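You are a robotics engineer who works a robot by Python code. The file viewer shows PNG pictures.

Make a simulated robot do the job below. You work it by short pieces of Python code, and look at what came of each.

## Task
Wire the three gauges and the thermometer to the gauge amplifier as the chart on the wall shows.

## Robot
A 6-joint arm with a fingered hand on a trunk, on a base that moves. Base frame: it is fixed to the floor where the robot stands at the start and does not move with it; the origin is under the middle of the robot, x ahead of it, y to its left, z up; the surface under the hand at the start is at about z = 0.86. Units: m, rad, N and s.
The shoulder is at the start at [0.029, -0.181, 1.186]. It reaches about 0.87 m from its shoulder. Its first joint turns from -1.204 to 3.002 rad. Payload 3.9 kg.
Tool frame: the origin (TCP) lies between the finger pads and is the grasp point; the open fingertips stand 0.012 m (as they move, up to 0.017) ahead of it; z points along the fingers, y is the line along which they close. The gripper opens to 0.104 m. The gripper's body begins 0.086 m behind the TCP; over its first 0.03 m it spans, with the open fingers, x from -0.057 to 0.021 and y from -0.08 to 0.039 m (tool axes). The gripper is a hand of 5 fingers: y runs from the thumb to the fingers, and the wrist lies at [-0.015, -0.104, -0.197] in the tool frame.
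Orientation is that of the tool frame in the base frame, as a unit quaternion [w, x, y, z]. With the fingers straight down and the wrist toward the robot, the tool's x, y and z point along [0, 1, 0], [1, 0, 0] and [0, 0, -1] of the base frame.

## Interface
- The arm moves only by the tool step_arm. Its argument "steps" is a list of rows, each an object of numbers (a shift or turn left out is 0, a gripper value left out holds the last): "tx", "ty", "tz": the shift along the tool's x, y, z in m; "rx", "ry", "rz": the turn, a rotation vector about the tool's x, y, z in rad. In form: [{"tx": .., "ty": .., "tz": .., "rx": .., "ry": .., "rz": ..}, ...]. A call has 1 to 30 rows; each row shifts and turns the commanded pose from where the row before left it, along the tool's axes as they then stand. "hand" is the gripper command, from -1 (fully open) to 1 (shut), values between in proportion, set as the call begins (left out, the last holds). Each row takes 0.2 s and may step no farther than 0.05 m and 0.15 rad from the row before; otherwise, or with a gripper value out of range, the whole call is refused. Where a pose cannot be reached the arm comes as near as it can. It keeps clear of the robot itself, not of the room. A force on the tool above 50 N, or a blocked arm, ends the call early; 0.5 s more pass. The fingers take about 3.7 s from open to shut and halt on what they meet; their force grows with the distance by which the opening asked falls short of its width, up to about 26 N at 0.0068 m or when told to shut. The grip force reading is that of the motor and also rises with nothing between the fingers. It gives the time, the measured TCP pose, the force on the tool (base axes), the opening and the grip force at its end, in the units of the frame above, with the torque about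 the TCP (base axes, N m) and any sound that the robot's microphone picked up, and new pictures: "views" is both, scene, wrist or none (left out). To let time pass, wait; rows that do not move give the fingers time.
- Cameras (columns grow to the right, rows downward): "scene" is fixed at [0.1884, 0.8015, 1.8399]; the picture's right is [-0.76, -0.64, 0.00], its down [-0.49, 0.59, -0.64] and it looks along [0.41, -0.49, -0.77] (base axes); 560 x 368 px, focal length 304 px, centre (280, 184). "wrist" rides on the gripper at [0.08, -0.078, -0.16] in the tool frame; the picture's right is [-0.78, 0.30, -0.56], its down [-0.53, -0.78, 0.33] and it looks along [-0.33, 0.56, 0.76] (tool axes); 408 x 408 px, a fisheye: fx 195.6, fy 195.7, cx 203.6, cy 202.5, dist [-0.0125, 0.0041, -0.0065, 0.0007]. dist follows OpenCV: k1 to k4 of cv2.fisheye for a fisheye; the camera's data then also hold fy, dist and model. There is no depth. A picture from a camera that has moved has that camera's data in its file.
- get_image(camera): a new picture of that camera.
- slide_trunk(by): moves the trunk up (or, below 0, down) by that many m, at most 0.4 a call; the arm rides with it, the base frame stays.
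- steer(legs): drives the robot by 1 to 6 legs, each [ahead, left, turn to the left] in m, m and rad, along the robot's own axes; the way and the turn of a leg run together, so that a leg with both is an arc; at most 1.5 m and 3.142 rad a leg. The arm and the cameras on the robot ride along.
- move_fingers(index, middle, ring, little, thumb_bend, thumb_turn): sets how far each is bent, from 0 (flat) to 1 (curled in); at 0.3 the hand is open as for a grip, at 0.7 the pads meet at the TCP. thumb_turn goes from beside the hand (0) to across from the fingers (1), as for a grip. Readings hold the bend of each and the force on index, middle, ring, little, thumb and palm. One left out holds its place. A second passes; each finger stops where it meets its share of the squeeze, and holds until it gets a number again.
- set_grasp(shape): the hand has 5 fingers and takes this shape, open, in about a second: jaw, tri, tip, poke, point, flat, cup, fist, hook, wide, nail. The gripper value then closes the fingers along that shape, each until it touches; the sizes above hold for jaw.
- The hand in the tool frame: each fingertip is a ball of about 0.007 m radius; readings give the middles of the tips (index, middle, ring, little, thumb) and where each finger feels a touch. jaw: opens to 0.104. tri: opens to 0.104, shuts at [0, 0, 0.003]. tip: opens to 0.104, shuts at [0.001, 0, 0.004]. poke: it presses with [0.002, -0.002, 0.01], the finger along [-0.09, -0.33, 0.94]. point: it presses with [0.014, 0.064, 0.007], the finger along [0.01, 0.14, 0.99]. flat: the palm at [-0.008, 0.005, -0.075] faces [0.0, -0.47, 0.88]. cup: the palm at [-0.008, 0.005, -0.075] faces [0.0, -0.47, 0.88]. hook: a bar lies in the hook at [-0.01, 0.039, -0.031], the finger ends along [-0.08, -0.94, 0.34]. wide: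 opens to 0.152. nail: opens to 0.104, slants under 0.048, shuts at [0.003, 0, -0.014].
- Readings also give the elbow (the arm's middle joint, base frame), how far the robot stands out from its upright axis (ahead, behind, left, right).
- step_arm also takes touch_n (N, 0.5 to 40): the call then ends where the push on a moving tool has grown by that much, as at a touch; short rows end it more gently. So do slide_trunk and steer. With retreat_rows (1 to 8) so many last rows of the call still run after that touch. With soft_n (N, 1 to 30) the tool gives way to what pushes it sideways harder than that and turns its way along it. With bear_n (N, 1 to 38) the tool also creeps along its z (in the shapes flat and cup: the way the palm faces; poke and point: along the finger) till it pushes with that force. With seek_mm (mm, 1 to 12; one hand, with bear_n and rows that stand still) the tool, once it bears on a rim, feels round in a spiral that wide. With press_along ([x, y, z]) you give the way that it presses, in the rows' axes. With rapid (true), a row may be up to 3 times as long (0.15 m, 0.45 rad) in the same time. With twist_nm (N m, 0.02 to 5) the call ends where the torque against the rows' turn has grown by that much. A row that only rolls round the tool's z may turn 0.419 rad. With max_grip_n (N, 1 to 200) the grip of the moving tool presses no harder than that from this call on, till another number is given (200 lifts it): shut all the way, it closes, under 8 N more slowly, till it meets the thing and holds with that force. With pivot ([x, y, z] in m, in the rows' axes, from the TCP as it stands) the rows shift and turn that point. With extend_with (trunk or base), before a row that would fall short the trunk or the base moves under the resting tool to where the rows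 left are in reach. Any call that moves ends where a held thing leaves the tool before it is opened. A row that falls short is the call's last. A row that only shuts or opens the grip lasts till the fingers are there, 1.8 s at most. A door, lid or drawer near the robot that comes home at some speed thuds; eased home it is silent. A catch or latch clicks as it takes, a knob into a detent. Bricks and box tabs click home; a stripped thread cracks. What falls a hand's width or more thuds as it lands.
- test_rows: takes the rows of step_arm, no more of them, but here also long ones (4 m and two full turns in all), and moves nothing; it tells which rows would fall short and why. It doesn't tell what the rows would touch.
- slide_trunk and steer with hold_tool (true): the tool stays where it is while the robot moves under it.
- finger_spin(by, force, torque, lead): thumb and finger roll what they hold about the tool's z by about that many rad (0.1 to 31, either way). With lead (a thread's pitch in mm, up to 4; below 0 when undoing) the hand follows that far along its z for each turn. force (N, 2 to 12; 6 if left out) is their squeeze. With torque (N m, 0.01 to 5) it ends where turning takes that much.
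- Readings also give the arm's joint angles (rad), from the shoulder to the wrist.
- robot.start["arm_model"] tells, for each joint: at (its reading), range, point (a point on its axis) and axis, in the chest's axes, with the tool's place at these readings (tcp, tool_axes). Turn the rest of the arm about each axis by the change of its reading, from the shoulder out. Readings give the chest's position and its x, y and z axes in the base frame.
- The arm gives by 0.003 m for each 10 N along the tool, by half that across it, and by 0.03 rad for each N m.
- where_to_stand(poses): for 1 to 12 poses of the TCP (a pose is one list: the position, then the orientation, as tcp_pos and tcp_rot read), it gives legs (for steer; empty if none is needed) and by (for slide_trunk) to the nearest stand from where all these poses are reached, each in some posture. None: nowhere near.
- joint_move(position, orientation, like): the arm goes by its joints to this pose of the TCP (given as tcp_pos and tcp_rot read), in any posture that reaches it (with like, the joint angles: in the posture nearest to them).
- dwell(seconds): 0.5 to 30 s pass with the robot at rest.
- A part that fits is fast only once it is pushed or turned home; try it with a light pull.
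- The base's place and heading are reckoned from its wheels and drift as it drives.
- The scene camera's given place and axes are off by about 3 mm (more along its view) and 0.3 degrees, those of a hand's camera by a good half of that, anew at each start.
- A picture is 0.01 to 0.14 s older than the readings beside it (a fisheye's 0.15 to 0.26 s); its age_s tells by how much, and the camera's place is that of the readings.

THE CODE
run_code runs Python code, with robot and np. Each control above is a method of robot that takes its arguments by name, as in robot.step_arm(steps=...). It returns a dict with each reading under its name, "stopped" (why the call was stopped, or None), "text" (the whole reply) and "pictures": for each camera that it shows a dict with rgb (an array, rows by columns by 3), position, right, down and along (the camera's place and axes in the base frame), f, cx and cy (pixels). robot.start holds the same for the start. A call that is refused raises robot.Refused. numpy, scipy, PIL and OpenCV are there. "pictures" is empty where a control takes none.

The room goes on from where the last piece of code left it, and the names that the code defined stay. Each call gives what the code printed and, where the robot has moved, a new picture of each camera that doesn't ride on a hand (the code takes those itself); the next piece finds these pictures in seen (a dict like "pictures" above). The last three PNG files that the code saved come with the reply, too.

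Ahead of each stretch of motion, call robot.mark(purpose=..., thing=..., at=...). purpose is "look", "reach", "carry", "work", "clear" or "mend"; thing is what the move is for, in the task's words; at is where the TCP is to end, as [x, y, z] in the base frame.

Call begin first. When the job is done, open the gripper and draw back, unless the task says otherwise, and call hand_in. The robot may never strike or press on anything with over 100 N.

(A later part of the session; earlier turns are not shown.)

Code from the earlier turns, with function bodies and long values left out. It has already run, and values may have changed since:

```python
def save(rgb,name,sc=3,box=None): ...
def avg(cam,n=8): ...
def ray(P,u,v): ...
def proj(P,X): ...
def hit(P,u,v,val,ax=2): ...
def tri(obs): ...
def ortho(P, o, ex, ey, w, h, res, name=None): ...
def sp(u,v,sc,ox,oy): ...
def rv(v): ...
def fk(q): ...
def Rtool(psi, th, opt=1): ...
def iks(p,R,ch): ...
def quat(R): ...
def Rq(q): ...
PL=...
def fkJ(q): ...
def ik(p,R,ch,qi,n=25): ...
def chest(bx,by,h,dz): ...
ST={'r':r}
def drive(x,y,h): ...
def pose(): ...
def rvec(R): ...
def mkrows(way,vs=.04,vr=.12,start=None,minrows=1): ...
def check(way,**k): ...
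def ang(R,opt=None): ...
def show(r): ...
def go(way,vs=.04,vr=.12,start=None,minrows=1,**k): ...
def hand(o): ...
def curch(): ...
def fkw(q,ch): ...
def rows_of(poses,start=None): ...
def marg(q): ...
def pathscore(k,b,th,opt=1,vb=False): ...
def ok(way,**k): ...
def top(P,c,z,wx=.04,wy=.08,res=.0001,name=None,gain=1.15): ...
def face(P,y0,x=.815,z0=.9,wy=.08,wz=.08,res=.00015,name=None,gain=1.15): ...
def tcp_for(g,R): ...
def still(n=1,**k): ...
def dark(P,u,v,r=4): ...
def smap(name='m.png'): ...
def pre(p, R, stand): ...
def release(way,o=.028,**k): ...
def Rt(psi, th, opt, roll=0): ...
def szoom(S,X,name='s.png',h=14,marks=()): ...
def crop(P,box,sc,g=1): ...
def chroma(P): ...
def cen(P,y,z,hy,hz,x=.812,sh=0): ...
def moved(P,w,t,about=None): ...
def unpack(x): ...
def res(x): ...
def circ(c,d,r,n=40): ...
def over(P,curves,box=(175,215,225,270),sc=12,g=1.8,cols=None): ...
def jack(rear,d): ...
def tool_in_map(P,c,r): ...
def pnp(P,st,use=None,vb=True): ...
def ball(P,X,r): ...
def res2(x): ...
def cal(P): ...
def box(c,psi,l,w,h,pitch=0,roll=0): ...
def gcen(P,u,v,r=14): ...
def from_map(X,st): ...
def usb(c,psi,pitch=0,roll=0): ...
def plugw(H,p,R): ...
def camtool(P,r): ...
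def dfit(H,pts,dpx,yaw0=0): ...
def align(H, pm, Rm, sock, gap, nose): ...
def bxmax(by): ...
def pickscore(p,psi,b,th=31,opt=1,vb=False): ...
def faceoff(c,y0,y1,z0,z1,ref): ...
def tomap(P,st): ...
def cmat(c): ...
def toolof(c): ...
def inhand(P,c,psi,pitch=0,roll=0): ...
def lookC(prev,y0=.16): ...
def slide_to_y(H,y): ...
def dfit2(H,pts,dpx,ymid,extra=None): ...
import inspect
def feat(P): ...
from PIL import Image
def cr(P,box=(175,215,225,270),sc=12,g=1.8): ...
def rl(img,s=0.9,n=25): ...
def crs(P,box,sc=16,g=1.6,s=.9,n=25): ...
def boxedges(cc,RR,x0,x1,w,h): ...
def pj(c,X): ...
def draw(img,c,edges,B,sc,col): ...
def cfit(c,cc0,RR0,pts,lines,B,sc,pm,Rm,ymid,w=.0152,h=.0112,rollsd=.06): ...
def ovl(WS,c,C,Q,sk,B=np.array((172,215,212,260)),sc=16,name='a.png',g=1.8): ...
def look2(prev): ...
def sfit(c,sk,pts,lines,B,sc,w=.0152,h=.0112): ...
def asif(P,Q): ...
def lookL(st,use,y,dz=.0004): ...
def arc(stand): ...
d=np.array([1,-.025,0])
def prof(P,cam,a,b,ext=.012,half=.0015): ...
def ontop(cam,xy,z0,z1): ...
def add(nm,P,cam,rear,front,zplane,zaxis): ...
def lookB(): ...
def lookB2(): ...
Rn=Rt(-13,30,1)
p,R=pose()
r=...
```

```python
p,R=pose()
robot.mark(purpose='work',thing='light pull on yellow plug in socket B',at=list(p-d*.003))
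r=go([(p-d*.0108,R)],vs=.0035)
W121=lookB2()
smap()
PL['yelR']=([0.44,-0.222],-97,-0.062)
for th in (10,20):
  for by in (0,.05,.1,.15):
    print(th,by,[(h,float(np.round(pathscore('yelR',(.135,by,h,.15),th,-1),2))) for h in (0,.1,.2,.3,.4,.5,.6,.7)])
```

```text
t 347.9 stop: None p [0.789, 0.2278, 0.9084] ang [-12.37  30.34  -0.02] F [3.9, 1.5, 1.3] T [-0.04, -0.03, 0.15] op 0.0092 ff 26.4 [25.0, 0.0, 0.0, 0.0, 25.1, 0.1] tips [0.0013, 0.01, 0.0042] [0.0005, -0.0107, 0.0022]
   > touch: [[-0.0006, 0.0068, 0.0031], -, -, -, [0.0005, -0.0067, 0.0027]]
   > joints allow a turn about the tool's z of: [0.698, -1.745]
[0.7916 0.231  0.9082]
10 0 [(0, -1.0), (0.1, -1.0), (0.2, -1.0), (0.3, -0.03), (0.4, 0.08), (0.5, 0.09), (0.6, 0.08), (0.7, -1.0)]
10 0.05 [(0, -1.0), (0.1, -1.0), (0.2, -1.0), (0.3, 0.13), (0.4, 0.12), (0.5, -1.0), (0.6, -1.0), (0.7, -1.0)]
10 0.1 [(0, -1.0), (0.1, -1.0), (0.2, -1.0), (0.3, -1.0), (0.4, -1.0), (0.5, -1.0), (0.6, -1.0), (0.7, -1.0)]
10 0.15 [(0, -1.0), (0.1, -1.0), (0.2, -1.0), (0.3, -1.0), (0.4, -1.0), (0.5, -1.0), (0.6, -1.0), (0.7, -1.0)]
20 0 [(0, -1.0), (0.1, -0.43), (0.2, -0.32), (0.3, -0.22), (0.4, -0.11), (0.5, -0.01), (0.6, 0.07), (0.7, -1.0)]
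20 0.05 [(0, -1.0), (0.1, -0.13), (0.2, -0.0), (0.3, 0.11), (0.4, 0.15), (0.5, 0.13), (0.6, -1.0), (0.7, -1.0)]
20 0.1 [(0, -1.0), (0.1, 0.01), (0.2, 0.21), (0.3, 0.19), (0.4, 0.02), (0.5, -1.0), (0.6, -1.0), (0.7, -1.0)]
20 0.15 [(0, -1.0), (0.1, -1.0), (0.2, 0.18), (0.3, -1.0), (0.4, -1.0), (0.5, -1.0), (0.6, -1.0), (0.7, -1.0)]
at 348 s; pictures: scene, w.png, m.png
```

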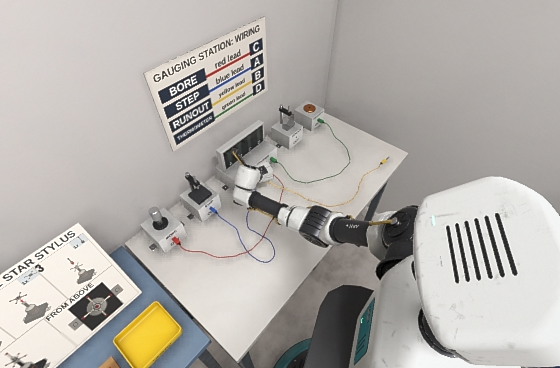

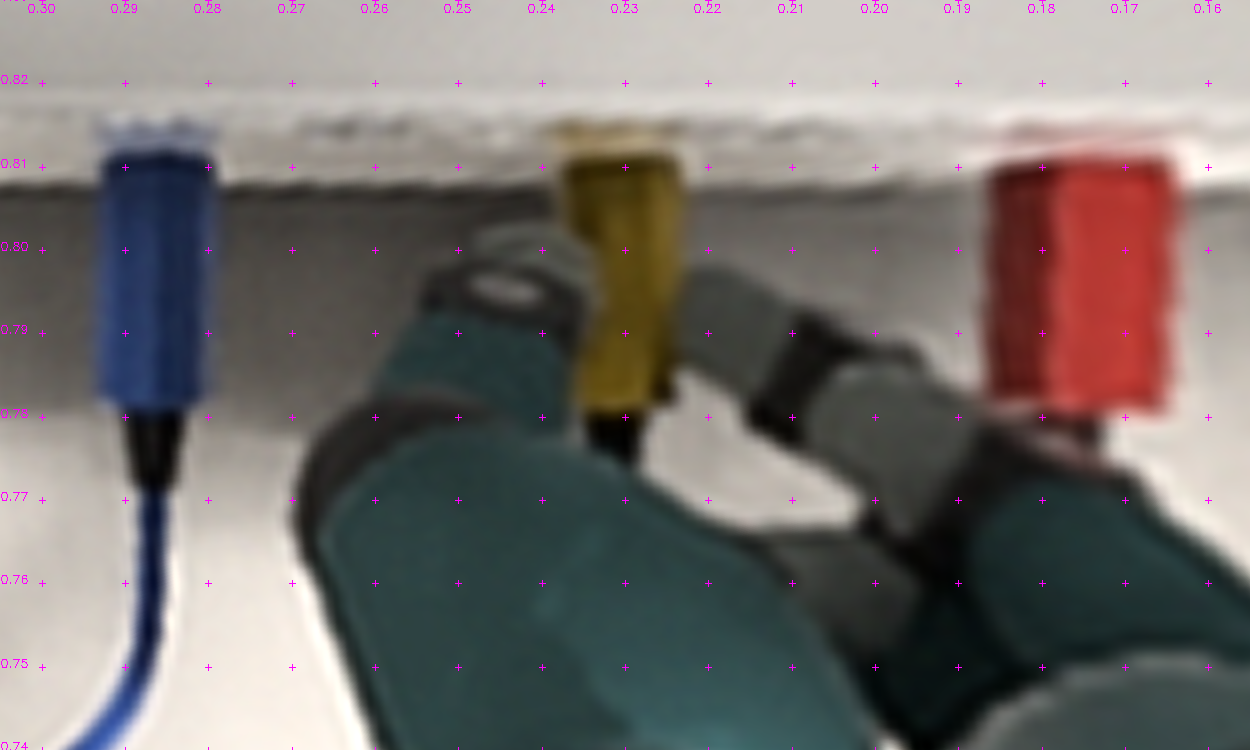

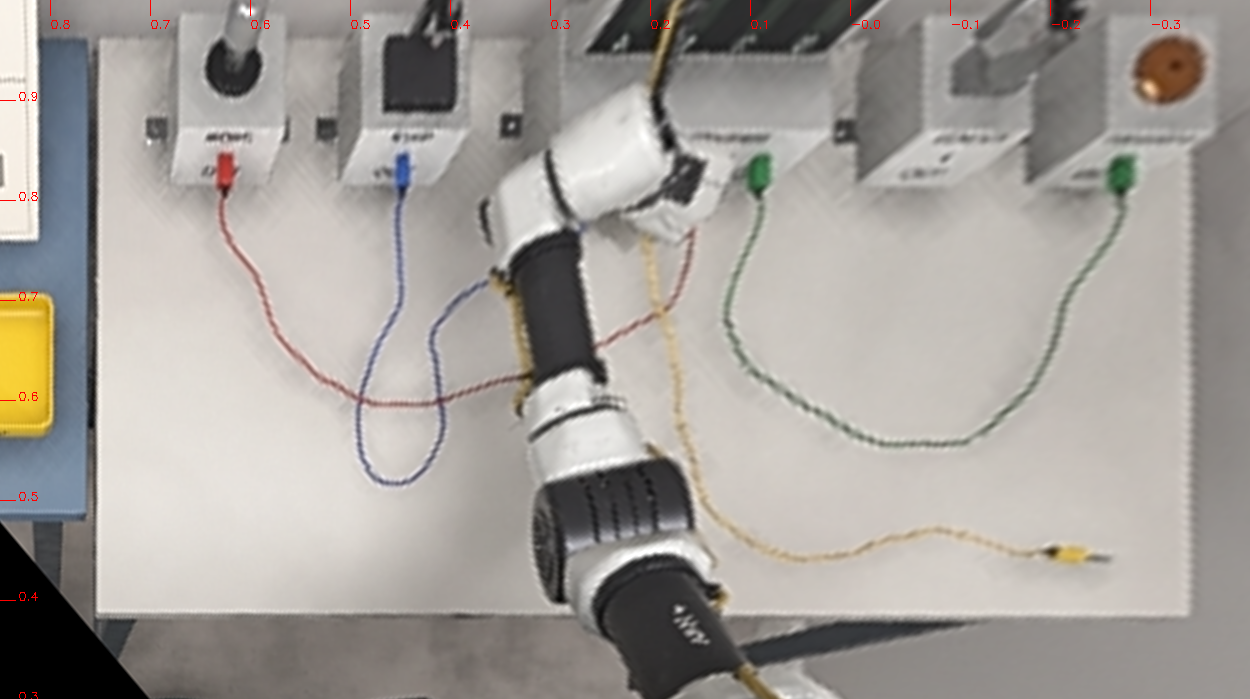

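```python
for th in (16,):
  for tz in (.15,.08):
    for by in (.2,.25,.3,.35,.4,.45):
        print(th,tz,by,[(h,float(np.round(pathscore('yelR',(.135,by,h,tz),th,1),2))) for h in (-.3,-.2,-.1,0,.1,.2,.3,.4,.5)])
print([ (j['range']) for j in robot.start['arm_model']['joints']] if 'joints' in robot.start['arm_model'] else robot.start['arm_model'])
```

```text
16 0.15 0.2 [(-0.3, -1.0), (-0.2, -1.0), (-0.1, -1.0), (0, -1.0), (0.1, -1.0), (0.2, -0.75), (0.3, -0.97), (0.4, -1.0), (0.5, -1.0)]
16 0.15 0.25 [(-0.3, -1.0), (-0.2, -1.0), (-0.1, -1.0), (0, -1.0), (0.1, -1.0), (0.2, -0.67), (0.3, -0.86), (0.4, -1.0), (0.5, -1.0)]
16 0.15 0.3 [(-0.3, -1.0), (-0.2, -1.0), (-0.1, -1.0), (0, -1.0), (0.1, -1.0), (0.2, -0.54), (0.3, -0.72), (0.4, -1.0), (0.5, -1.0)]
16 0.15 0.35 [(-0.3, -1.0), (-0.2, -1.0), (-0.1, -1.0), (0, -1.0), (0.1, -1.0), (0.2, -0.38), (0.3, -0.56), (0.4, -1.0), (0.5, -1.0)]
16 0.15 0.4 [(-0.3, -1.0), (-0.2, -1.0), (-0.1, -1.0), (0, -1.0), (0.1, -1.0), (0.2, -1.0), (0.3, -0.35), (0.4, -1.0), (0.5, -1.0)]
16 0.15 0.45 [(-0.3, -1.0), (-0.2, -1.0), (-0.1, -1.0), (0, -1.0), (0.1, -1.0), (0.2, -1.0), (0.3, -1.0), (0.4, -0.19), (0.5, -1.0)]
16 0.08 0.2 [(-0.3, -1.0), (-0.2, -1.0), (-0.1, -1.0), (0, -0.65), (0.1, -0.76), (0.2, -1.05), (0.3, -1.0), (0.4, -1.0), (0.5, -1.0)]
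16 0.08 0.25 [(-0.3, -1.0), (-0.2, -1.0), (-0.1, -1.0), (0, -0.58), (0.1, -0.67), (0.2, -0.91), (0.3, -1.0), (0.4, -1.0), (0.5, -1.0)]
16 0.08 0.3 [(-0.3, -1.0), (-0.2, -1.0), (-0.1, -1.0), (0, -0.48), (0.1, -0.53), (0.2, -0.77), (0.3, -1.0), (0.4, -1.0), (0.5, -1.0)]
16 0.08 0.35 [(-0.3, -1.0), (-0.2, -1.0), (-0.1, -1.0), (0, -0.37), (0.1, -0.34), (0.2, -0.61), (0.3, -1.0), (0.4, -1.0), (0.5, -1.0)]
16 0.08 0.4 [(-0.3, -1.0), (-0.2, -1.0), (-0.1, -1.0), (0, -1.0), (0.1, -0.22), (0.2, -0.4), (0.3, -1.0), (0.4, -1.0), (0.5, -1.0)]
16 0.08 0.45 [(-0.3, -1.0), (-0.2, -1.0), (-0.1, -1.0), (0, -1.0), (0.1, -1.0), (0.2, -0.1), (0.3, -1.0), (0.4, -1.0), (0.5, -1.0)]
{'at': [1.6352, -0.41015, 0.0, 1.07268, -0.27245, -2.01481, 0.21258], 'range': [[-1.15192, 2.96706], [-0.40143, 2.56563], [0.0, 0.0], [0.03491, 2.51327], [-2.86234, 2.86234], [-2.00713, 2.00713], [-3.00197, 3.00197]], 'point': [[0.0372, -0.1106, 0.001], [0.0372, -0.1803, 0.0011], [0.1281, -0.1407, 0.0071], [0.3381, -0.0483, 0.051], [0.3998, -0.0193, 0.1262], [0.4876, -0.0403, 0.3215], [0.5239, -0.0403, 0.2802]], 'axis': [[-0.0001, -1.0, 0.0008], [0.0666, -0.0008, -0.9978], [0.0, 0.0, 0.0], [0.3978, -0.9171, 0.0273], [0.3787, 0.1913, 0.9056], [0.1582, -0.9774, 0.1403], [0.6609, -0.0008, -0.7505]], 'slides': [False, False, False, False, False, False, False], 'tcp': [0.6067, -0.0254, 0.1327], 'tool_axes': [[0.0002, 1.0, -0.0008], [0.9971, -0.0001, 0.0761], [0.0761, -0.0009, -0.9971]]}
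at 348 s; pictures: none, as the robot has not moved
```

```python
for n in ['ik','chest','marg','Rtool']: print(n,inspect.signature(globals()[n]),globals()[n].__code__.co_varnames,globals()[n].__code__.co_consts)
import dis
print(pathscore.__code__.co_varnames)
o=chest(.096,.5956,.348,.15);print(o)
p,R=pose()
try: print(ik(p,R,*o,np.array(ST['r']['joint angles'])))
except Exception as e: print(e)
print(ST['r']['joint angles'])
```

```text
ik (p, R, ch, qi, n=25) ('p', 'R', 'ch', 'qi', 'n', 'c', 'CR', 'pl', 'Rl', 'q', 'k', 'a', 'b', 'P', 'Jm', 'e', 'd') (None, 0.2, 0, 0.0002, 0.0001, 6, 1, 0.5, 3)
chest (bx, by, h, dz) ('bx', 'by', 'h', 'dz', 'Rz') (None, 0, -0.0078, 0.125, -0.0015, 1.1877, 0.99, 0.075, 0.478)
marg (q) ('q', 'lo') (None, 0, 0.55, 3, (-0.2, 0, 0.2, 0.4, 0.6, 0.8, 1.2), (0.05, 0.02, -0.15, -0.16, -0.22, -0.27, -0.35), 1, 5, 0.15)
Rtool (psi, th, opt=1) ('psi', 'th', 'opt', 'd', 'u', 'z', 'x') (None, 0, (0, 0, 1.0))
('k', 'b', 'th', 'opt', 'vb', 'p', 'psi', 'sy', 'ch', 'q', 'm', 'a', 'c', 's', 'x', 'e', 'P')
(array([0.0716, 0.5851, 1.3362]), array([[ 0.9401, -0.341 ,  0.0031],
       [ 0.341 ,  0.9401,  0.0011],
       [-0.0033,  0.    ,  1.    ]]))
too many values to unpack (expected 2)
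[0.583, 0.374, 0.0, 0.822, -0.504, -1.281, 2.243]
at 348 s; pictures: none, as the robot has not moved
```

```python
q0=np.array(ST['r']['joint angles'])
out=ik(p,R,o,q0);print([np.shape(x) for x in out],out[0])
def seq(poses,b,q=q0,vb=False):
    ch=chest(*b);m=9
    for (pp,RR) in poses:
        q,e,P=ik(np.array(pp,float),RR,ch,q,60)
        if vb: print(q.round(2),round(e,4),marg(q))
        if e>.001: return -1
        m=min(m,marg(q))
    return round(float(m),2)
pk=[([.445,-.221,z],Rt(-97,10,1)) for z in (.92,.872)]
ins=[([x,-.062,.91],Rt(-5,10,1)) for x in (.70,.78)]+[([.80,-.062,.907],Rt(-12,30,1))]
H=(-.6,-.5,-.4,-.3,-.2,-.1,0,.1,.2,.3,.4,.5)
print('    ',H)
for by in (.2,.25,.3,.35,.4,.45,.5,.55):
    print('pick',by,[seq(pk,(.135,by,h,.15)) for h in H])
for by in (.15,.2,.25,.3,.35,.4,.45):
    print('ins ',by,[seq(ins,(.135,by,h,.15)) for h in H])
```

```text
[(7,), (), (6, 3)] [-0.4516  1.1613  0.      0.5282 -0.7353 -0.5203  4.278 ]
     (-0.6, -0.5, -0.4, -0.3, -0.2, -0.1, 0, 0.1, 0.2, 0.3, 0.4, 0.5)
pick 0.2 [-1, -1, -1.93, -1.95, -2.0, 0.29, 0.24, 0.22, 0.0, -0.34, -1, -1]
pick 0.25 [-1, -1, -1, -1.91, -1.95, 0.36, 0.32, 0.22, -0.04, -0.58, -1, -1]
pick 0.3 [-1, -1, -1, -1, -1.89, 0.19, 0.34, 0.24, -0.04, -1, -1, -1]
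pick 0.35 [-1, -1, -1, -1, -1, -1, 0.1, 0.26, 0.02, -0.55, -1, -1]
pick 0.4 [-1, -1, -1, -1, -1, -1, -1, -1, 0.08, -0.28, -1, -1]
pick 0.45 [-1, -1, -1, -1, -1, -1, -1, -1, -1, -1, -1, -1]
pick 0.5 [-1, -1, -1, -1, -1, -1, -1, -1, -1, -1, -1, -1]
pick 0.55 [-1, -1, -1, -1, -1, -1, -1, -1, -1, -1, -1, -1]
ins  0.15 [-1, -1, -1, -1, -1, -1, -1, -1, -1, -1.35, -1.35, -1.38]
ins  0.2 [-1, -1, -1, -1, -1, -1, -1, -1, -1, -1.3, -1.32, -1.36]
ins  0.25 [-1, -1, -1, -1, -1, -1, -1, -1, -1, -1.27, -1.3, -1.36]
ins  0.3 [-1, -1, -1, -1, -1, -1, -1, -1, -1, -1.24, -1.28, -1.36]
ins  0.35 [-1, -1, -1, -1, -1, -1, -1, -1, -1, -1.21, -1.27, -1.36]
ins  0.4 [-1, -1, -1, -1, -1, -1, -1, -1, -1, -1, -1.24, -1.35]
ins  0.45 [-1, -1, -1, -1, -1, -1, -1, -1, -1, -1, -2.32, -1.31]
at 348 s; pictures: none, as the robot has not moved
```

```python
q0=np.array(robot.start['arm_model']['at'])
qn=np.array(ST['r']['joint angles'])
print(ik(p,R,o,qn)[0],qn)
qs=np.array([0.,.6,0,1.3,.6,-1.6,0.])
print('    ',H)
for by in (.2,.25,.3,.35,.4,.45,.5,.55):
    print('pick',by,[seq(pk,(.135,by,h,.15),qs) for h in H])
for by in (.15,.2,.25,.3,.35,.4,.45):
    print('ins ',by,[seq(ins,(.135,by,h,.15),qn) for h in H])
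```

```text
[ 0.6007  0.3772  0.      0.7789 -0.5038 -1.2541  2.2476] [ 0.583  0.374  0.     0.822 -0.504 -1.281  2.243]
     (-0.6, -0.5, -0.4, -0.3, -0.2, -0.1, 0, 0.1, 0.2, 0.3, 0.4, 0.5)
pick 0.2 [-1, -0.17, -0.24, -0.31, -0.38, -0.45, -0.49, -0.46, -0.26, -0.0, -1, -1]
pick 0.25 [-1, -1, -0.17, -0.24, -0.31, -0.38, -0.41, -0.37, -0.15, 0.1, -1, -1]
pick 0.3 [-1, -1, -1, -0.14, -0.22, -0.28, -0.32, -0.29, -0.09, -1, -1, -1]
pick 0.35 [-1, -1, -1, -1, -1, -0.15, -0.37, -0.24, -0.07, 0.09, -1, -1]
pick 0.4 [-1, -1, -1, -1, -1, -1, -1, -0.44, -0.3, -0.15, -1, -1]
pick 0.45 [-1, -1, -1, -1, -1, -1, -1, -1, -1, -1, -0.43, -0.34]
pick 0.5 [-1, -1, -1, -1, -1, -1, -1, -1, -1, -1, -1, -1]
pick 0.55 [-1, -1, -1, -1, -1, -1, -1, -1, -1, -1, -1, -1]
ins  0.15 [-1, -1, -1, -1, -1, -1, -1, -1, 0.1, 0.22, 0.16, 0.08]
ins  0.2 [-1, -1, -1, -1, -1, -1, -1, -1, 0.15, 0.24, 0.17, 0.1]
ins  0.25 [-1, -1, -1, -1, -1, -1, -1, -1, 0.16, 0.26, 0.2, 0.15]
ins  0.3 [-1, -1, -1, -1, -1, -1, -1, -1, 0.12, 0.3, 0.25, 0.23]
ins  0.35 [-1, -1, -1, -1, -1, -1, -1, -1, 0.03, 0.22, 0.32, 0.34]
ins  0.4 [-1, -1, -1, -1, -1, -1, -1, -1, -1, 0.09, 0.27, 0.41]
ins  0.45 [-1, -1, -1, -1, -1, -1, -1, -1, -1, -1, 0.07, 0.25]
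at 348 s; pictures: none, as the robot has not moved
```

```python
def full(th=10,psi=-97):
    P=[([.80,-.062,.907],Rt(-12,30,1)),([.78,-.062,.91],Rt(-5,th,1)),([.70,-.062,.91],Rt(-5,th,1))]
    for s,a in ((.25,.25),(.5,.5),(.75,.75),(1,1)):
        P.append(([.70+(.445-.70)*s,-.062+(-.221+.062)*s,.905],Rt(-5+(psi+5)*a,th,1)))
    return P+[([.445,-.221,.872],Rt(psi,th,1))]
seq(full(),(.135,.3,.27,.15),qn,vb=True)
for tz in (.16,.1,.03):
  for by in (.15,.2,.25,.3,.35,.4):
    print(tz,by,[(h,seq(full(),(.135,by,h,tz),qn)) for h in (.1,.15,.2,.25,.3,.35,.4,.45)])
```

```text
[ 0.56  0.29  0.    0.89 -0.55 -1.29  2.2 ] 0.0001 0.33895664889727484
[ 0.68  0.32  0.    0.8  -0.42 -1.47  1.83] 0.0 0.2471648738748241
[ 0.35  0.36  0.    1.32 -0.33 -1.69  1.82] 0.0 0.32077876702605446
[ 0.27  0.45  0.    1.39 -0.2  -1.93  2.16] 0.0 0.08156146844702938
[ 0.16  0.59  0.    1.47  0.1  -2.13  2.58] 0.0 -0.12264438132717403
[-0.03  0.84  0.    1.56  0.66 -2.18  3.13] 0.0 -0.1723537450881718
[-0.37  1.22  0.    1.58  1.33 -1.86  3.6 ] 0.0001 -0.597348377825778
[-0.25  1.04  0.    1.48  1.12 -1.94  3.51] 0.0 -0.5086177908249723
0.16 0.15 [(0.1, -1), (0.15, -1), (0.2, -0.78), (0.25, -0.9), (0.3, -0.98), (0.35, -1.04), (0.4, -1.07), (0.45, -1)]
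0.16 0.2 [(0.1, -1), (0.15, -0.59), (0.2, -0.71), (0.25, -0.81), (0.3, -0.88), (0.35, -0.92), (0.4, -1), (0.45, -1)]
0.16 0.25 [(0.1, -1), (0.15, -0.49), (0.2, -0.6), (0.25, -0.69), (0.3, -0.75), (0.35, -0.77), (0.4, -1), (0.45, -1)]
0.16 0.3 [(0.1, -1), (0.15, -1), (0.2, -0.45), (0.25, -0.54), (0.3, -0.6), (0.35, -0.6), (0.4, -1), (0.45, -1)]
0.16 0.35 [(0.1, -1), (0.15, -1), (0.2, -0.27), (0.25, -0.36), (0.3, -0.43), (0.35, -0.46), (0.4, -1), (0.45, -1)]
0.16 0.4 [(0.1, -1), (0.15, -1), (0.2, -1), (0.25, -1), (0.3, -0.2), (0.35, -0.25), (0.4, -0.27), (0.45, -0.22)]
0.1 0.15 [(0.1, -0.79), (0.15, -0.96), (0.2, -1.06), (0.25, -1.11), (0.3, -1.11), (0.35, -1), (0.4, -1), (0.45, -1)]
0.1 0.2 [(0.1, -0.72), (0.15, -0.85), (0.2, -0.93), (0.25, -0.97), (0.3, -1), (0.35, -1), (0.4, -1), (0.45, -1)]
0.1 0.25 [(0.1, -0.59), (0.15, -0.72), (0.2, -0.79), (0.25, -1), (0.3, -1), (0.35, -1), (0.4, -1), (0.45, -1)]
0.1 0.3 [(0.1, -0.43), (0.15, -0.56), (0.2, -0.64), (0.25, -1), (0.3, -1), (0.35, -1), (0.4, -1), (0.45, -1)]
0.1 0.35 [(0.1, -0.26), (0.15, -0.36), (0.2, -0.46), (0.25, -1), (0.3, -1), (0.35, -1), (0.4, -1), (0.45, -1)]
0.1 0.4 [(0.1, -0.18), (0.15, -0.15), (0.2, -0.22), (0.25, -0.3), (0.3, -1), (0.35, -1), (0.4, -1), (0.45, -1)]
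0.03 0.15 [(0.1, -1.23), (0.15, -1.24), (0.2, -1.21), (0.25, -1), (0.3, -1), (0.35, -1), (0.4, -1), (0.45, -1)]
0.03 0.2 [(0.1, -1.03), (0.15, -1.04), (0.2, -1), (0.25, -1), (0.3, -1), (0.35, -1), (0.4, -1), (0.45, -1)]
0.03 0.25 [(0.1, -0.85), (0.15, -0.85), (0.2, -1), (0.25, -1), (0.3, -1), (0.35, -1), (0.4, -1), (0.45, -1)]
0.03 0.3 [(0.1, -0.66), (0.15, -1), (0.2, -1), (0.25, -1), (0.3, -1), (0.35, -1), (0.4, -1), (0.45, -1)]
0.03 0.35 [(0.1, -0.44), (0.15, -1), (0.2, -1), (0.25, -1), (0.3, -1), (0.35, -1), (0.4, -1), (0.45, -1)]
0.03 0.4 [(0.1, -0.33), (0.15, -0.31), (0.2, -1), (0.25, -1), (0.3, -1), (0.35, -1), (0.4, -1), (0.45, -1)]
at 348 s; pictures: none, as the robot has not moved
```

```python
for by in (.04,.06,.08,.1):
    print(by,[(h,float(np.round(pathscore('yelR',(.135,by,h,.15),14,-1),2))) for h in (.15,.2,.25,.3,.35,.4)])
stand=(.133,.08,.27)
pathscore('yelR',(*stand,.15),14,-1,vb=True)
arc(stand)
p,R=pose()
Rh=Rt(-96,11,-1);ph=np.array([0.442-.016,-.222,0.92])
pp,Rp=pre(ph,Rh,stand);print(pp)
way=[(p+[-.025,0,.04],R),(np.array([.63,.27,.96]),Rt(30,15,1)),(pp,Rp)]
check(way)
```

```text
0.04 [(0.15, -1.0), (0.2, 0.04), (0.25, 0.1), (0.3, 0.14), (0.35, 0.13), (0.4, 0.12)]
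0.06 [(0.15, -1.0), (0.2, 0.08), (0.25, 0.16), (0.3, 0.15), (0.35, 0.14), (0.4, 0.13)]
0.08 [(0.15, -1.0), (0.2, 0.05), (0.25, 0.17), (0.3, 0.16), (0.35, 0.14), (0.4, -0.03)]
0.1 [(0.15, -1.0), (0.2, -0.01), (0.25, 0.17), (0.3, 0.07), (0.35, -1.0), (0.4, -1.0)]
[ 0.83  0.32  0.    0.77  0.86 -1.4  -1.65] [ 0.46 -0.12  1.15] [ 0.77 -0.17  1.1 ]
[ 0.46  0.38  0.    1.38  0.94 -1.49 -1.39] [ 0.38 -0.17  1.08] [ 0.7  -0.17  1.1 ]
[-0.07  0.55  0.    1.97  0.72 -1.17 -0.63] [ 0.25 -0.26  1.05] [ 0.55 -0.19  1.1 ]
[-0.5   0.61  0.    2.23  0.18 -1.04  0.18] [ 0.14 -0.3   1.09] [ 0.43 -0.18  1.1 ]
[-0.82  0.58  0.    2.35 -0.26 -1.19  0.88] [ 0.07 -0.32  1.13] [ 0.34 -0.18  1.1 ]
[-0.76  0.45  0.    2.23 -0.31 -1.08  0.79] [ 0.05 -0.28  1.1 ] [ 0.34 -0.18  1.06]
0.096 0.596 0.107 | 0.103 0.531 0.136 | 0.109 0.467 0.142 | 0.115 0.403 0.142 | 0.12 0.338 0.142 | 0.124 0.274 0.142 | 0.128 0.209 0.142 | 0.131 0.145 0.142 | 0.133 0.08 0.142 | 
[0.4117 0.3173 0.92  ]
0 [0.78  0.228 0.926] [ 0.54  0.39  0.    0.93 -0.48 -1.35  2.21] e0.000 elb [0.39 0.37 1.09] wr [0.69 0.35 1.09]
3 [0.72  0.236 0.955] [ 0.25  0.49  0.    1.47 -0.28 -1.52  1.94] e0.000 elb [0.32 0.31 1.06] wr [0.62 0.34 1.13]
6 [0.662 0.259 0.96 ] [-0.    0.62  0.    1.81 -0.07 -1.55  1.75] e0.000 elb [0.26 0.25 1.07] wr [0.55 0.33 1.14]
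9 [0.6   0.278 0.959] [-0.29  0.79  0.    2.07  0.07 -1.49  1.66] e0.000 elb [0.22 0.19 1.11] wr [0.49 0.33 1.15]
12 [0.534 0.293 0.951] [-0.62  0.98  0.    2.26  0.03 -1.36  1.64] e0.000 elb [0.19 0.14 1.17] wr [0.42 0.34 1.14]
15 [0.465 0.308 0.935] [-0.95  1.13  0.    2.37 -0.15 -1.23  1.64] e0.001 elb [0.18 0.11 1.23] wr [0.36 0.34 1.13]
18 [0.412 0.317 0.92 ] [-1.27  1.37  0.    2.4  -0.35 -1.18  1.81] e0.000 elb [0.23 0.1  1.29] wr [0.31 0.34 1.12]
19 would fall short: row 15 (row 15: the arm can't take that pose from this posture; short by 0.024 m and 0.122 rad; another posture of the arm reaches the last pose; with extend_with the robot looks for a place from which the rows are in reach)
fingertips at the last pose, as now bent (base frame): [[0.422, 0.32, 0.917], [0.41, 0.322, 0.979], [0.408, 0.308, 0.99], [0.406, 0.297, 0.998], [0.401, 0.32, 0.919]]
at 348 s; pictures: scene
```

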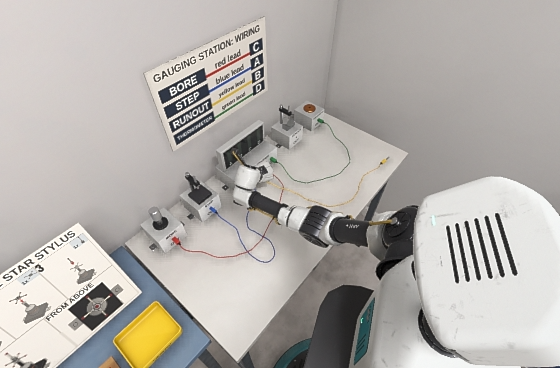

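```python
stand=(.128,.07,.28)
ph=np.array([0.435,-.222,0.915])
pp,Rp=pre(ph,Rh,stand);print(pp)
way=[(p+[-.025,0,.04],R),(np.array([.68,.27,.96]),Rt(35,20,1)),(np.array([.56,.31,.945]),Rt(82,0,1)),(pp,Rp)]
check(way)
```

```text
[0.4222 0.3251 0.915 ]
0 [0.78  0.228 0.926] [ 0.54  0.39  0.    0.94 -0.48 -1.35  2.21] e0.000 elb [0.38 0.37 1.09] wr [0.69 0.35 1.09]
3 [0.734 0.235 0.955] [ 0.27  0.49  0.    1.43 -0.28 -1.46  1.95] e0.000 elb [0.32 0.31 1.06] wr [0.63 0.34 1.12]
6 [0.703 0.257 0.959] [ 0.08  0.61  0.    1.69 -0.06 -1.4   1.73] e0.000 elb [0.28 0.26 1.07] wr [0.58 0.32 1.13]
9 [0.666 0.276 0.96 ] [-0.12  0.76  0.    1.88  0.13 -1.31  1.56] e0.000 elb [0.25 0.21 1.1 ] wr [0.54 0.31 1.14]
12 [0.626 0.292 0.955] [-0.3   0.89  0.    2.02  0.22 -1.22  1.38] e0.000 elb [0.23 0.17 1.13] wr [0.51 0.31 1.14]
15 [0.573 0.307 0.947] [-0.61  1.18  0.    2.16  0.23 -1.03  1.41] e0.000 elb [0.23 0.12 1.22] wr [0.46 0.31 1.14]
18 [0.468 0.321 0.925] [-0.82  0.92  0.    2.35 -0.09 -1.17  1.2 ] e0.000 elb [0.14 0.13 1.18] wr [0.36 0.34 1.12]
20 [0.422 0.325 0.915] [-0.85  0.63  0.    2.4  -0.24 -1.18  0.94] e0.000 elb [0.06 0.18 1.14] wr [0.32 0.35 1.11]
21 would fall short: row 16, 17 (row 16: the arm can't take that pose from this posture; short by 0.004 m and 0.017 rad; another posture of the arm reaches the last pose; with extend_with the robot looks for a place from which the rows are in reach)
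fingertips at the last pose, as now bent (base frame): [[0.432, 0.327, 0.912], [0.421, 0.33, 0.974], [0.418, 0.316, 0.985], [0.417, 0.305, 0.992], [0.411, 0.328, 0.914]]
at 348 s; pictures: scene
```

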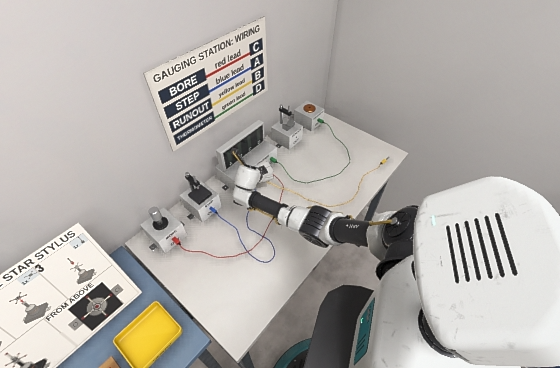

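```python
mids=[(np.array([.68,.28,.96]),Rt(28,18,1)),(np.array([.55,.335,.945]),Rt(72,-3,1)),(pp,Rp)]
if ok([(p+[-.025,0,.04],R)]+mids):
    robot.mark(purpose='clear',thing='yellow plug in amplifier socket B',at=list(p+[-.025,0,.04]))
    r=still(1,hand=hand(.025))
    p,R=pose()
    robot.mark(purpose='reach',thing='free plug of the yellow lead',at=list(ph))
    r=go([(p+[-.025,0,.04],R)]+mids)
    W122=avg('wrist',12)
    ST['opt']=-1
    r=drive(*stand)
    W123=avg('wrist',12)
    save(W122['rgb'],'a.png',2)
    save(W123['rgb'],'b.png',2)
    top(cal(W123),[.445,-.225],.8662,wx=.06,wy=.10,name='w.png')
    print(pose()[0],toolof(cal(W123))[0],ST['r']['robot x, y, heading'],r['stopped'])
```

```text
every row is in reach
t 350.4 stop: None p [0.7918, 0.2286, 0.9086] ang [-12.95  30.08  -0.03] F [0.3, 0.5, 0.1] T [-0.03, -0.01, 0.01] op 0.025 ff 0.1 [0.0, 0.1, 0.0, 0.0, 0.0, 0.1] tips [0.0001, 0.0201, 0.0036] [0.0, -0.0212, 0.0028]
   > mean force: [0.46, 0.2, 0.21]
   > joints allow a turn about the tool's z of: [0.524, -1.745]
t 354.8 stop: None p [0.4184, 0.3227, 0.9138] ang [ 88.14 -11.04   0.18] F [-0.8, -0.2, 0.6] T [-0.01, 0.0, -0.01] op 0.025 ff 0.1 [0.1, 0.0, 0.0, 0.0, 0.0, 0.1] tips [0.0001, 0.0201, 0.0036] [0.0, -0.0212, 0.0028]
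   > joints allow a turn about the tool's z of: [0.873, 0.0]
[ 0.4308 -0.2361  0.9135] [ 0.4307 -0.2341  0.9138] [0.1333, 0.0537, 0.278] None
at 359 s; pictures: scene, a.png, b.png, w.png
```

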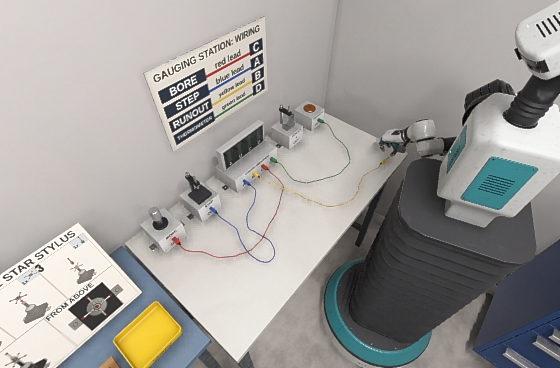

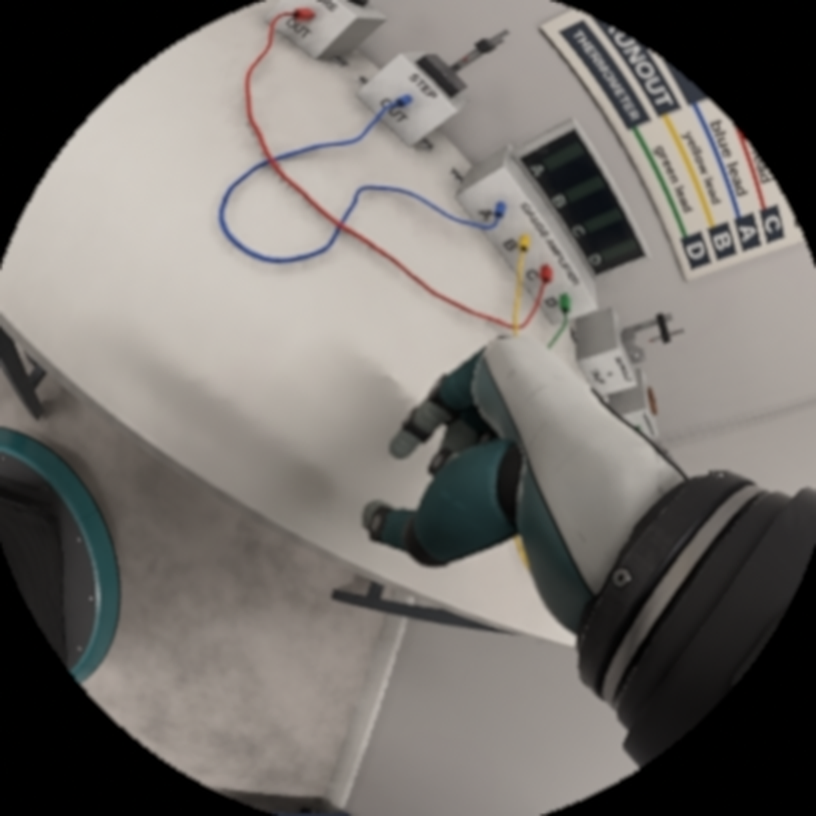

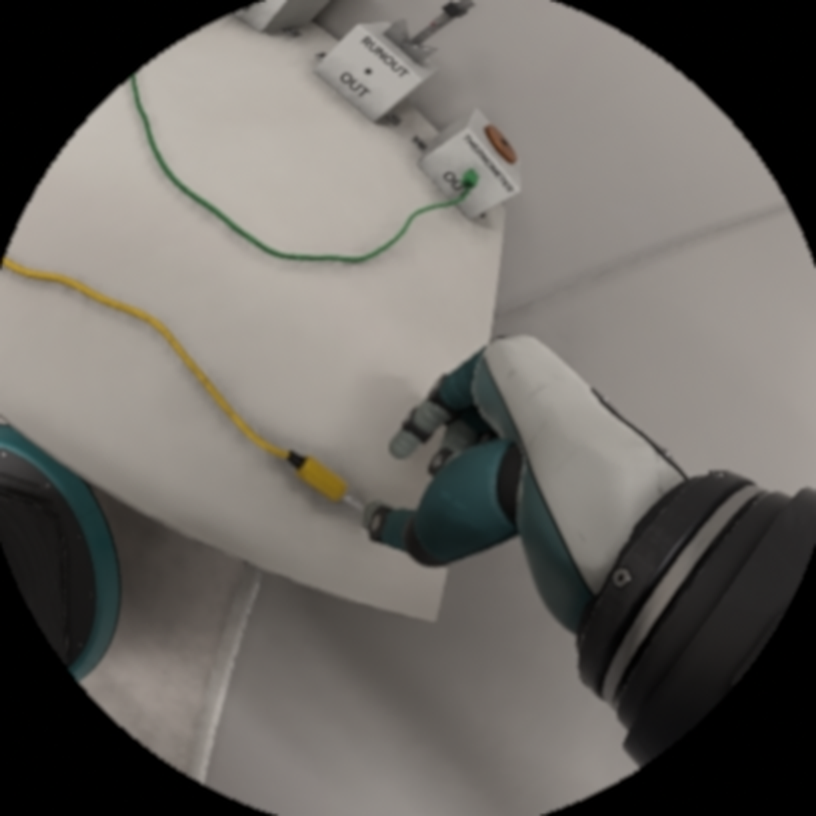

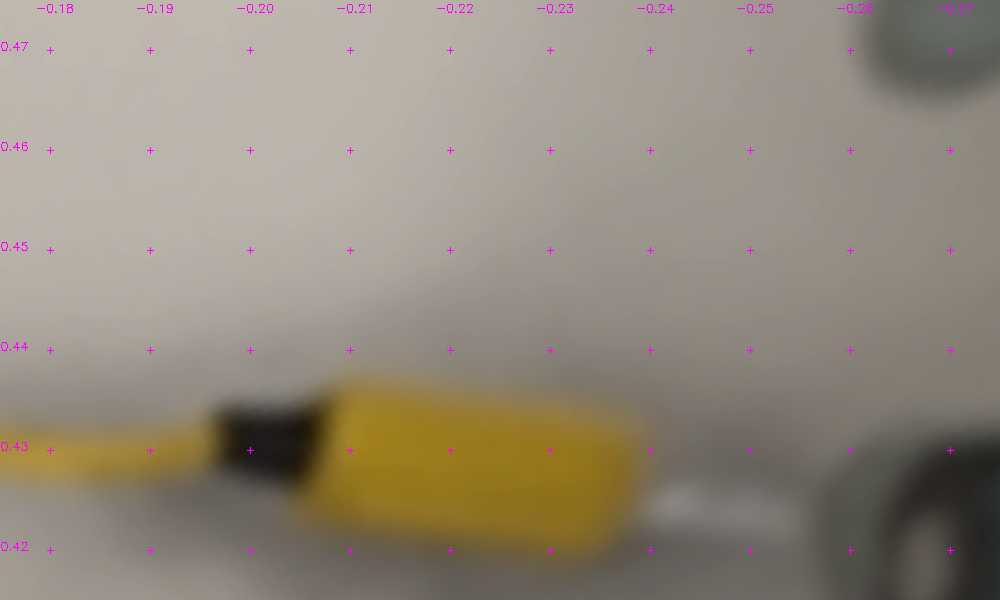

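```python
Rg=Rt(-97.5,11,-1);g=tcp_for(np.array([.4279,-.2203,.866]),Rg);g[2]=.8835
way=[(g+[0,0,.01],Rg),(g,Rg)]
if ok(way+[(g-[0,0,.013],Rg)]):
    robot.mark(purpose='reach',thing='free plug of the yellow lead',at=[g[0],g[1],.872])
    r=go(way,vs=.012,max_grip_n=11)
    W124=avg('wrist',16);X=cal(W124);X['rgb']=rl(W124['rgb'],.9,15)
    top(X,[.428,-.225],.8662,wx=.07,wy=.10,name='w.png',gain=1.3);print(toolof(X)[0])
    face(X,-.07,x=.80,z0=.9,wy=.14,wz=.1,res=.0002,name='b.png')
face(cal(W123),-.07,x=.80,z0=.9,wy=.14,wz=.1,res=.0002,name='a.png')
```

```text
every row is in reach
t 361.4 stop: None p [0.4317, -0.2166, 0.8834] ang [-97.72  10.8    0.16] F [-0.8, -1.2, 0.1] T [0.02, -0.01, 0.03] op 0.025 ff 0.2 [0.0, 0.0, 0.1, 0.0, 0.1, 0.0] tips [0.0001, 0.0201, 0.0036] [0.0, -0.0212, 0.0028]
   > joints allow a turn about the tool's z of: [0.524, -0.524]
[ 0.4312 -0.2158  0.8819]
at 361 s; pictures: scene, w.png, b.png, a.png
```

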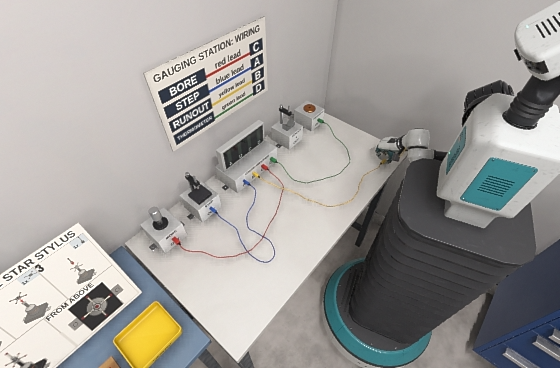

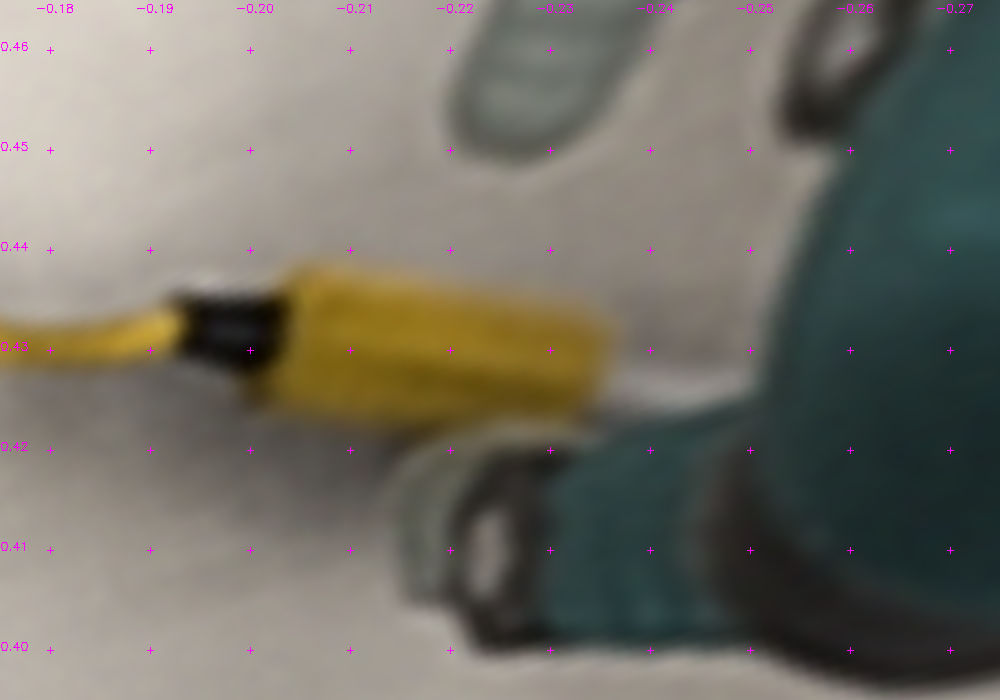

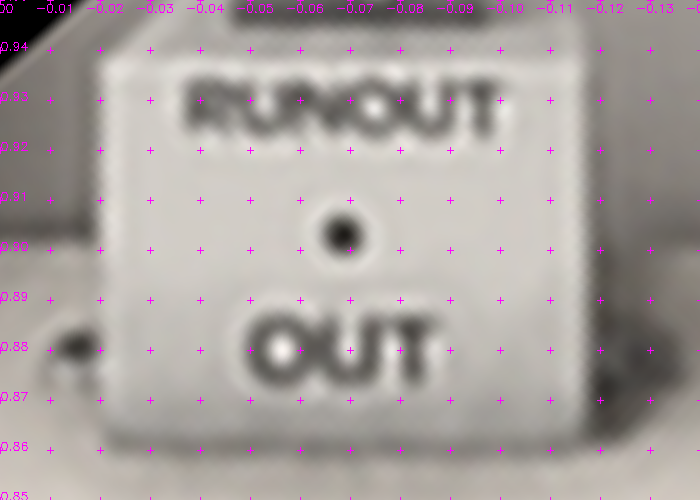

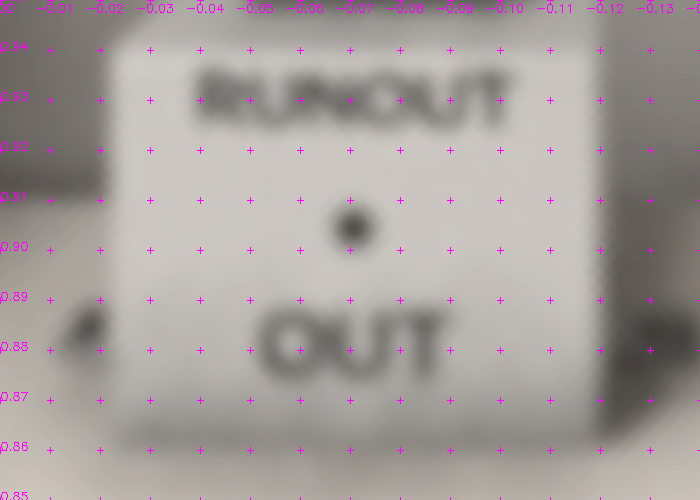

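```python
p,R=pose()
r=go([(p+np.array([-.0005,-.0005,-.0135]),R)],vs=.0035,touch_n=7,max_grip_n=11)
r=still(1,hand=1)
W125=avg('wrist',16);X=cal(W125);X['rgb']=rl(W125['rgb'],.9,15)
top(X,[.428,-.225],.8662,wx=.07,wy=.10,name='w.png',gain=1.3);print(toolof(X)[0])
p,R=pose()
Ra=Rt(-1,11,-1)
way=[(p+[0,0,.015],R),(np.array([.47,-.195,.90]),Rt(-82,11,-1)),(np.array([.58,-.125,.908]),Rt(-45,11,-1)),(np.array([.68,-.075,.91]),Rt(-10,11,-1))]
ok(way+[(np.array([.72,-.069,.91]),Ra),(np.array([.775,-.07,.91]),Ra)])
```

```text
t 362.8 stop: None p [0.4316, -0.2168, 0.8732] ang [-97.55  10.88   0.23] F [-1.0, -0.2, 6.5] T [0.0, 0.11, 0.0] op 0.0254 ff 0.1 [1.9, 0.1, 0.0, 0.0, 5.0, 0.1] tips [0.0001, 0.0201, 0.0036] [-0.001, -0.0215, 0.0026]
   > touch: [[0.0036, 0.0221, 0.0122], -, -, -, [0.0023, -0.0244, 0.0123]]
   > joints allow a turn about the tool's z of: [0.698, -0.698]
t 364.6 stop: None p [0.4332, -0.217, 0.8724] ang [-97.52  10.86   0.55] F [1.5, -2.4, 8.5] T [-0.03, -0.13, -0.06] op 0.0092 ff 11.3 [17.2, 0.0, 0.0, 0.0, 9.2, 0.0] tips [0.001, 0.0106, 0.0047] [-0.0009, -0.0118, 0.0029]
   > mean force: [0.13, -1.03, 8.39]
   > touch: [[0.0018, 0.0102, 0.0082], -, -, -, [0.0001, -0.0068, 0.0041]]
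   > joints allow a turn about the tool's z of: [0.698, -0.698]
[ 0.4318 -0.2169  0.8715]
every row is in reach
at 365 s; pictures: scene, w.png
```

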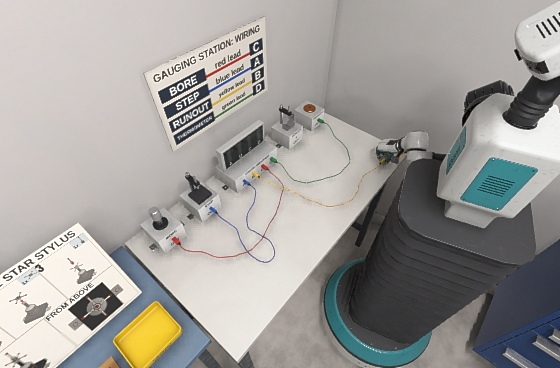

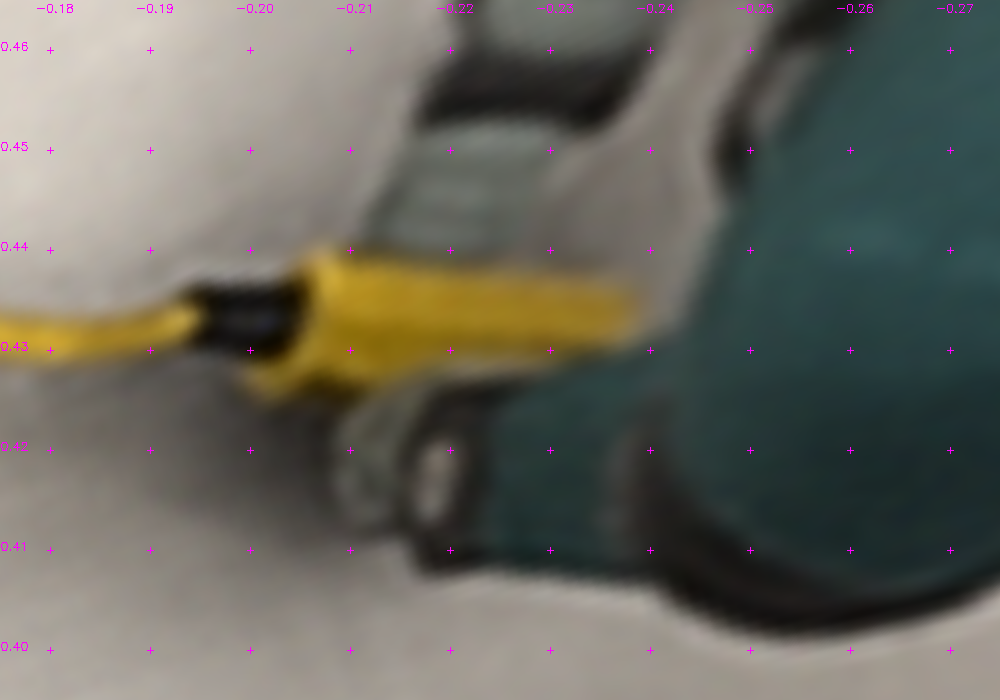

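```python
c125=cal(W125);p125,R125=toolof(c125)
def camat(pt,Rt_):
    T=Rt_@R125.T;c=dict(c125)
    c['position']=pt+T@(np.array(c125['position'])-p125)
    for k in ('right','down','along'): c[k]=T@np.array(c125[k])
    return c
def boxlines(x,y,z=.9037):
    E=[];z0=z-.0444;z1=z+.0336;w=.0485
    segs=[((x,y-w,z0),(x,y+w,z0)),((x,y-w,z1),(x,y+w,z1)),((x,y-w,z0),(x,y-w,z1)),((x,y+w,z0),(x,y+w,z1)),((x,y-w,z0),(x+.09,y-w,z0)),((x,y-w,z1),(x+.09,y-w,z1)),
      ((x,y-.019,z-.030),(x,y+.019,z-.030)),((x,y-.019,z-.016),(x,y+.019,z-.016)),((x,y-.019,z-.03),(x,y-.019,z-.016)),((x,y+.019,z-.03),(x,y+.019,z-.016)),((x,y-.004,z),(x,y+.004,z)),((x,y,z-.004),(x,y,z+.004)),((x,y-.169,z),(x-.03,y-.169,z)),((x,y+.177,z),(x-.03,y+.177,z))]
    for a,b in segs:
        a=np.array(a);b=np.array(b)
        E+=[(a+(b-a)*i/8,a+(b-a)*(i+1)/8) for i in range(8)]
    return E
ims=[]
for x in (.72,.753):
    im=cr(W125,(0,0,408,408),2,1.2);draw(im,camat(np.array([x,-.069,.9095]),Ra),boxlines(.803,-.069),np.array([0,0,408,408]),2,(255,0,255));ims.append(im)
Image.fromarray(np.hstack(ims)).save('a.png')
```

```text
at 365 s; pictures: a.png
```

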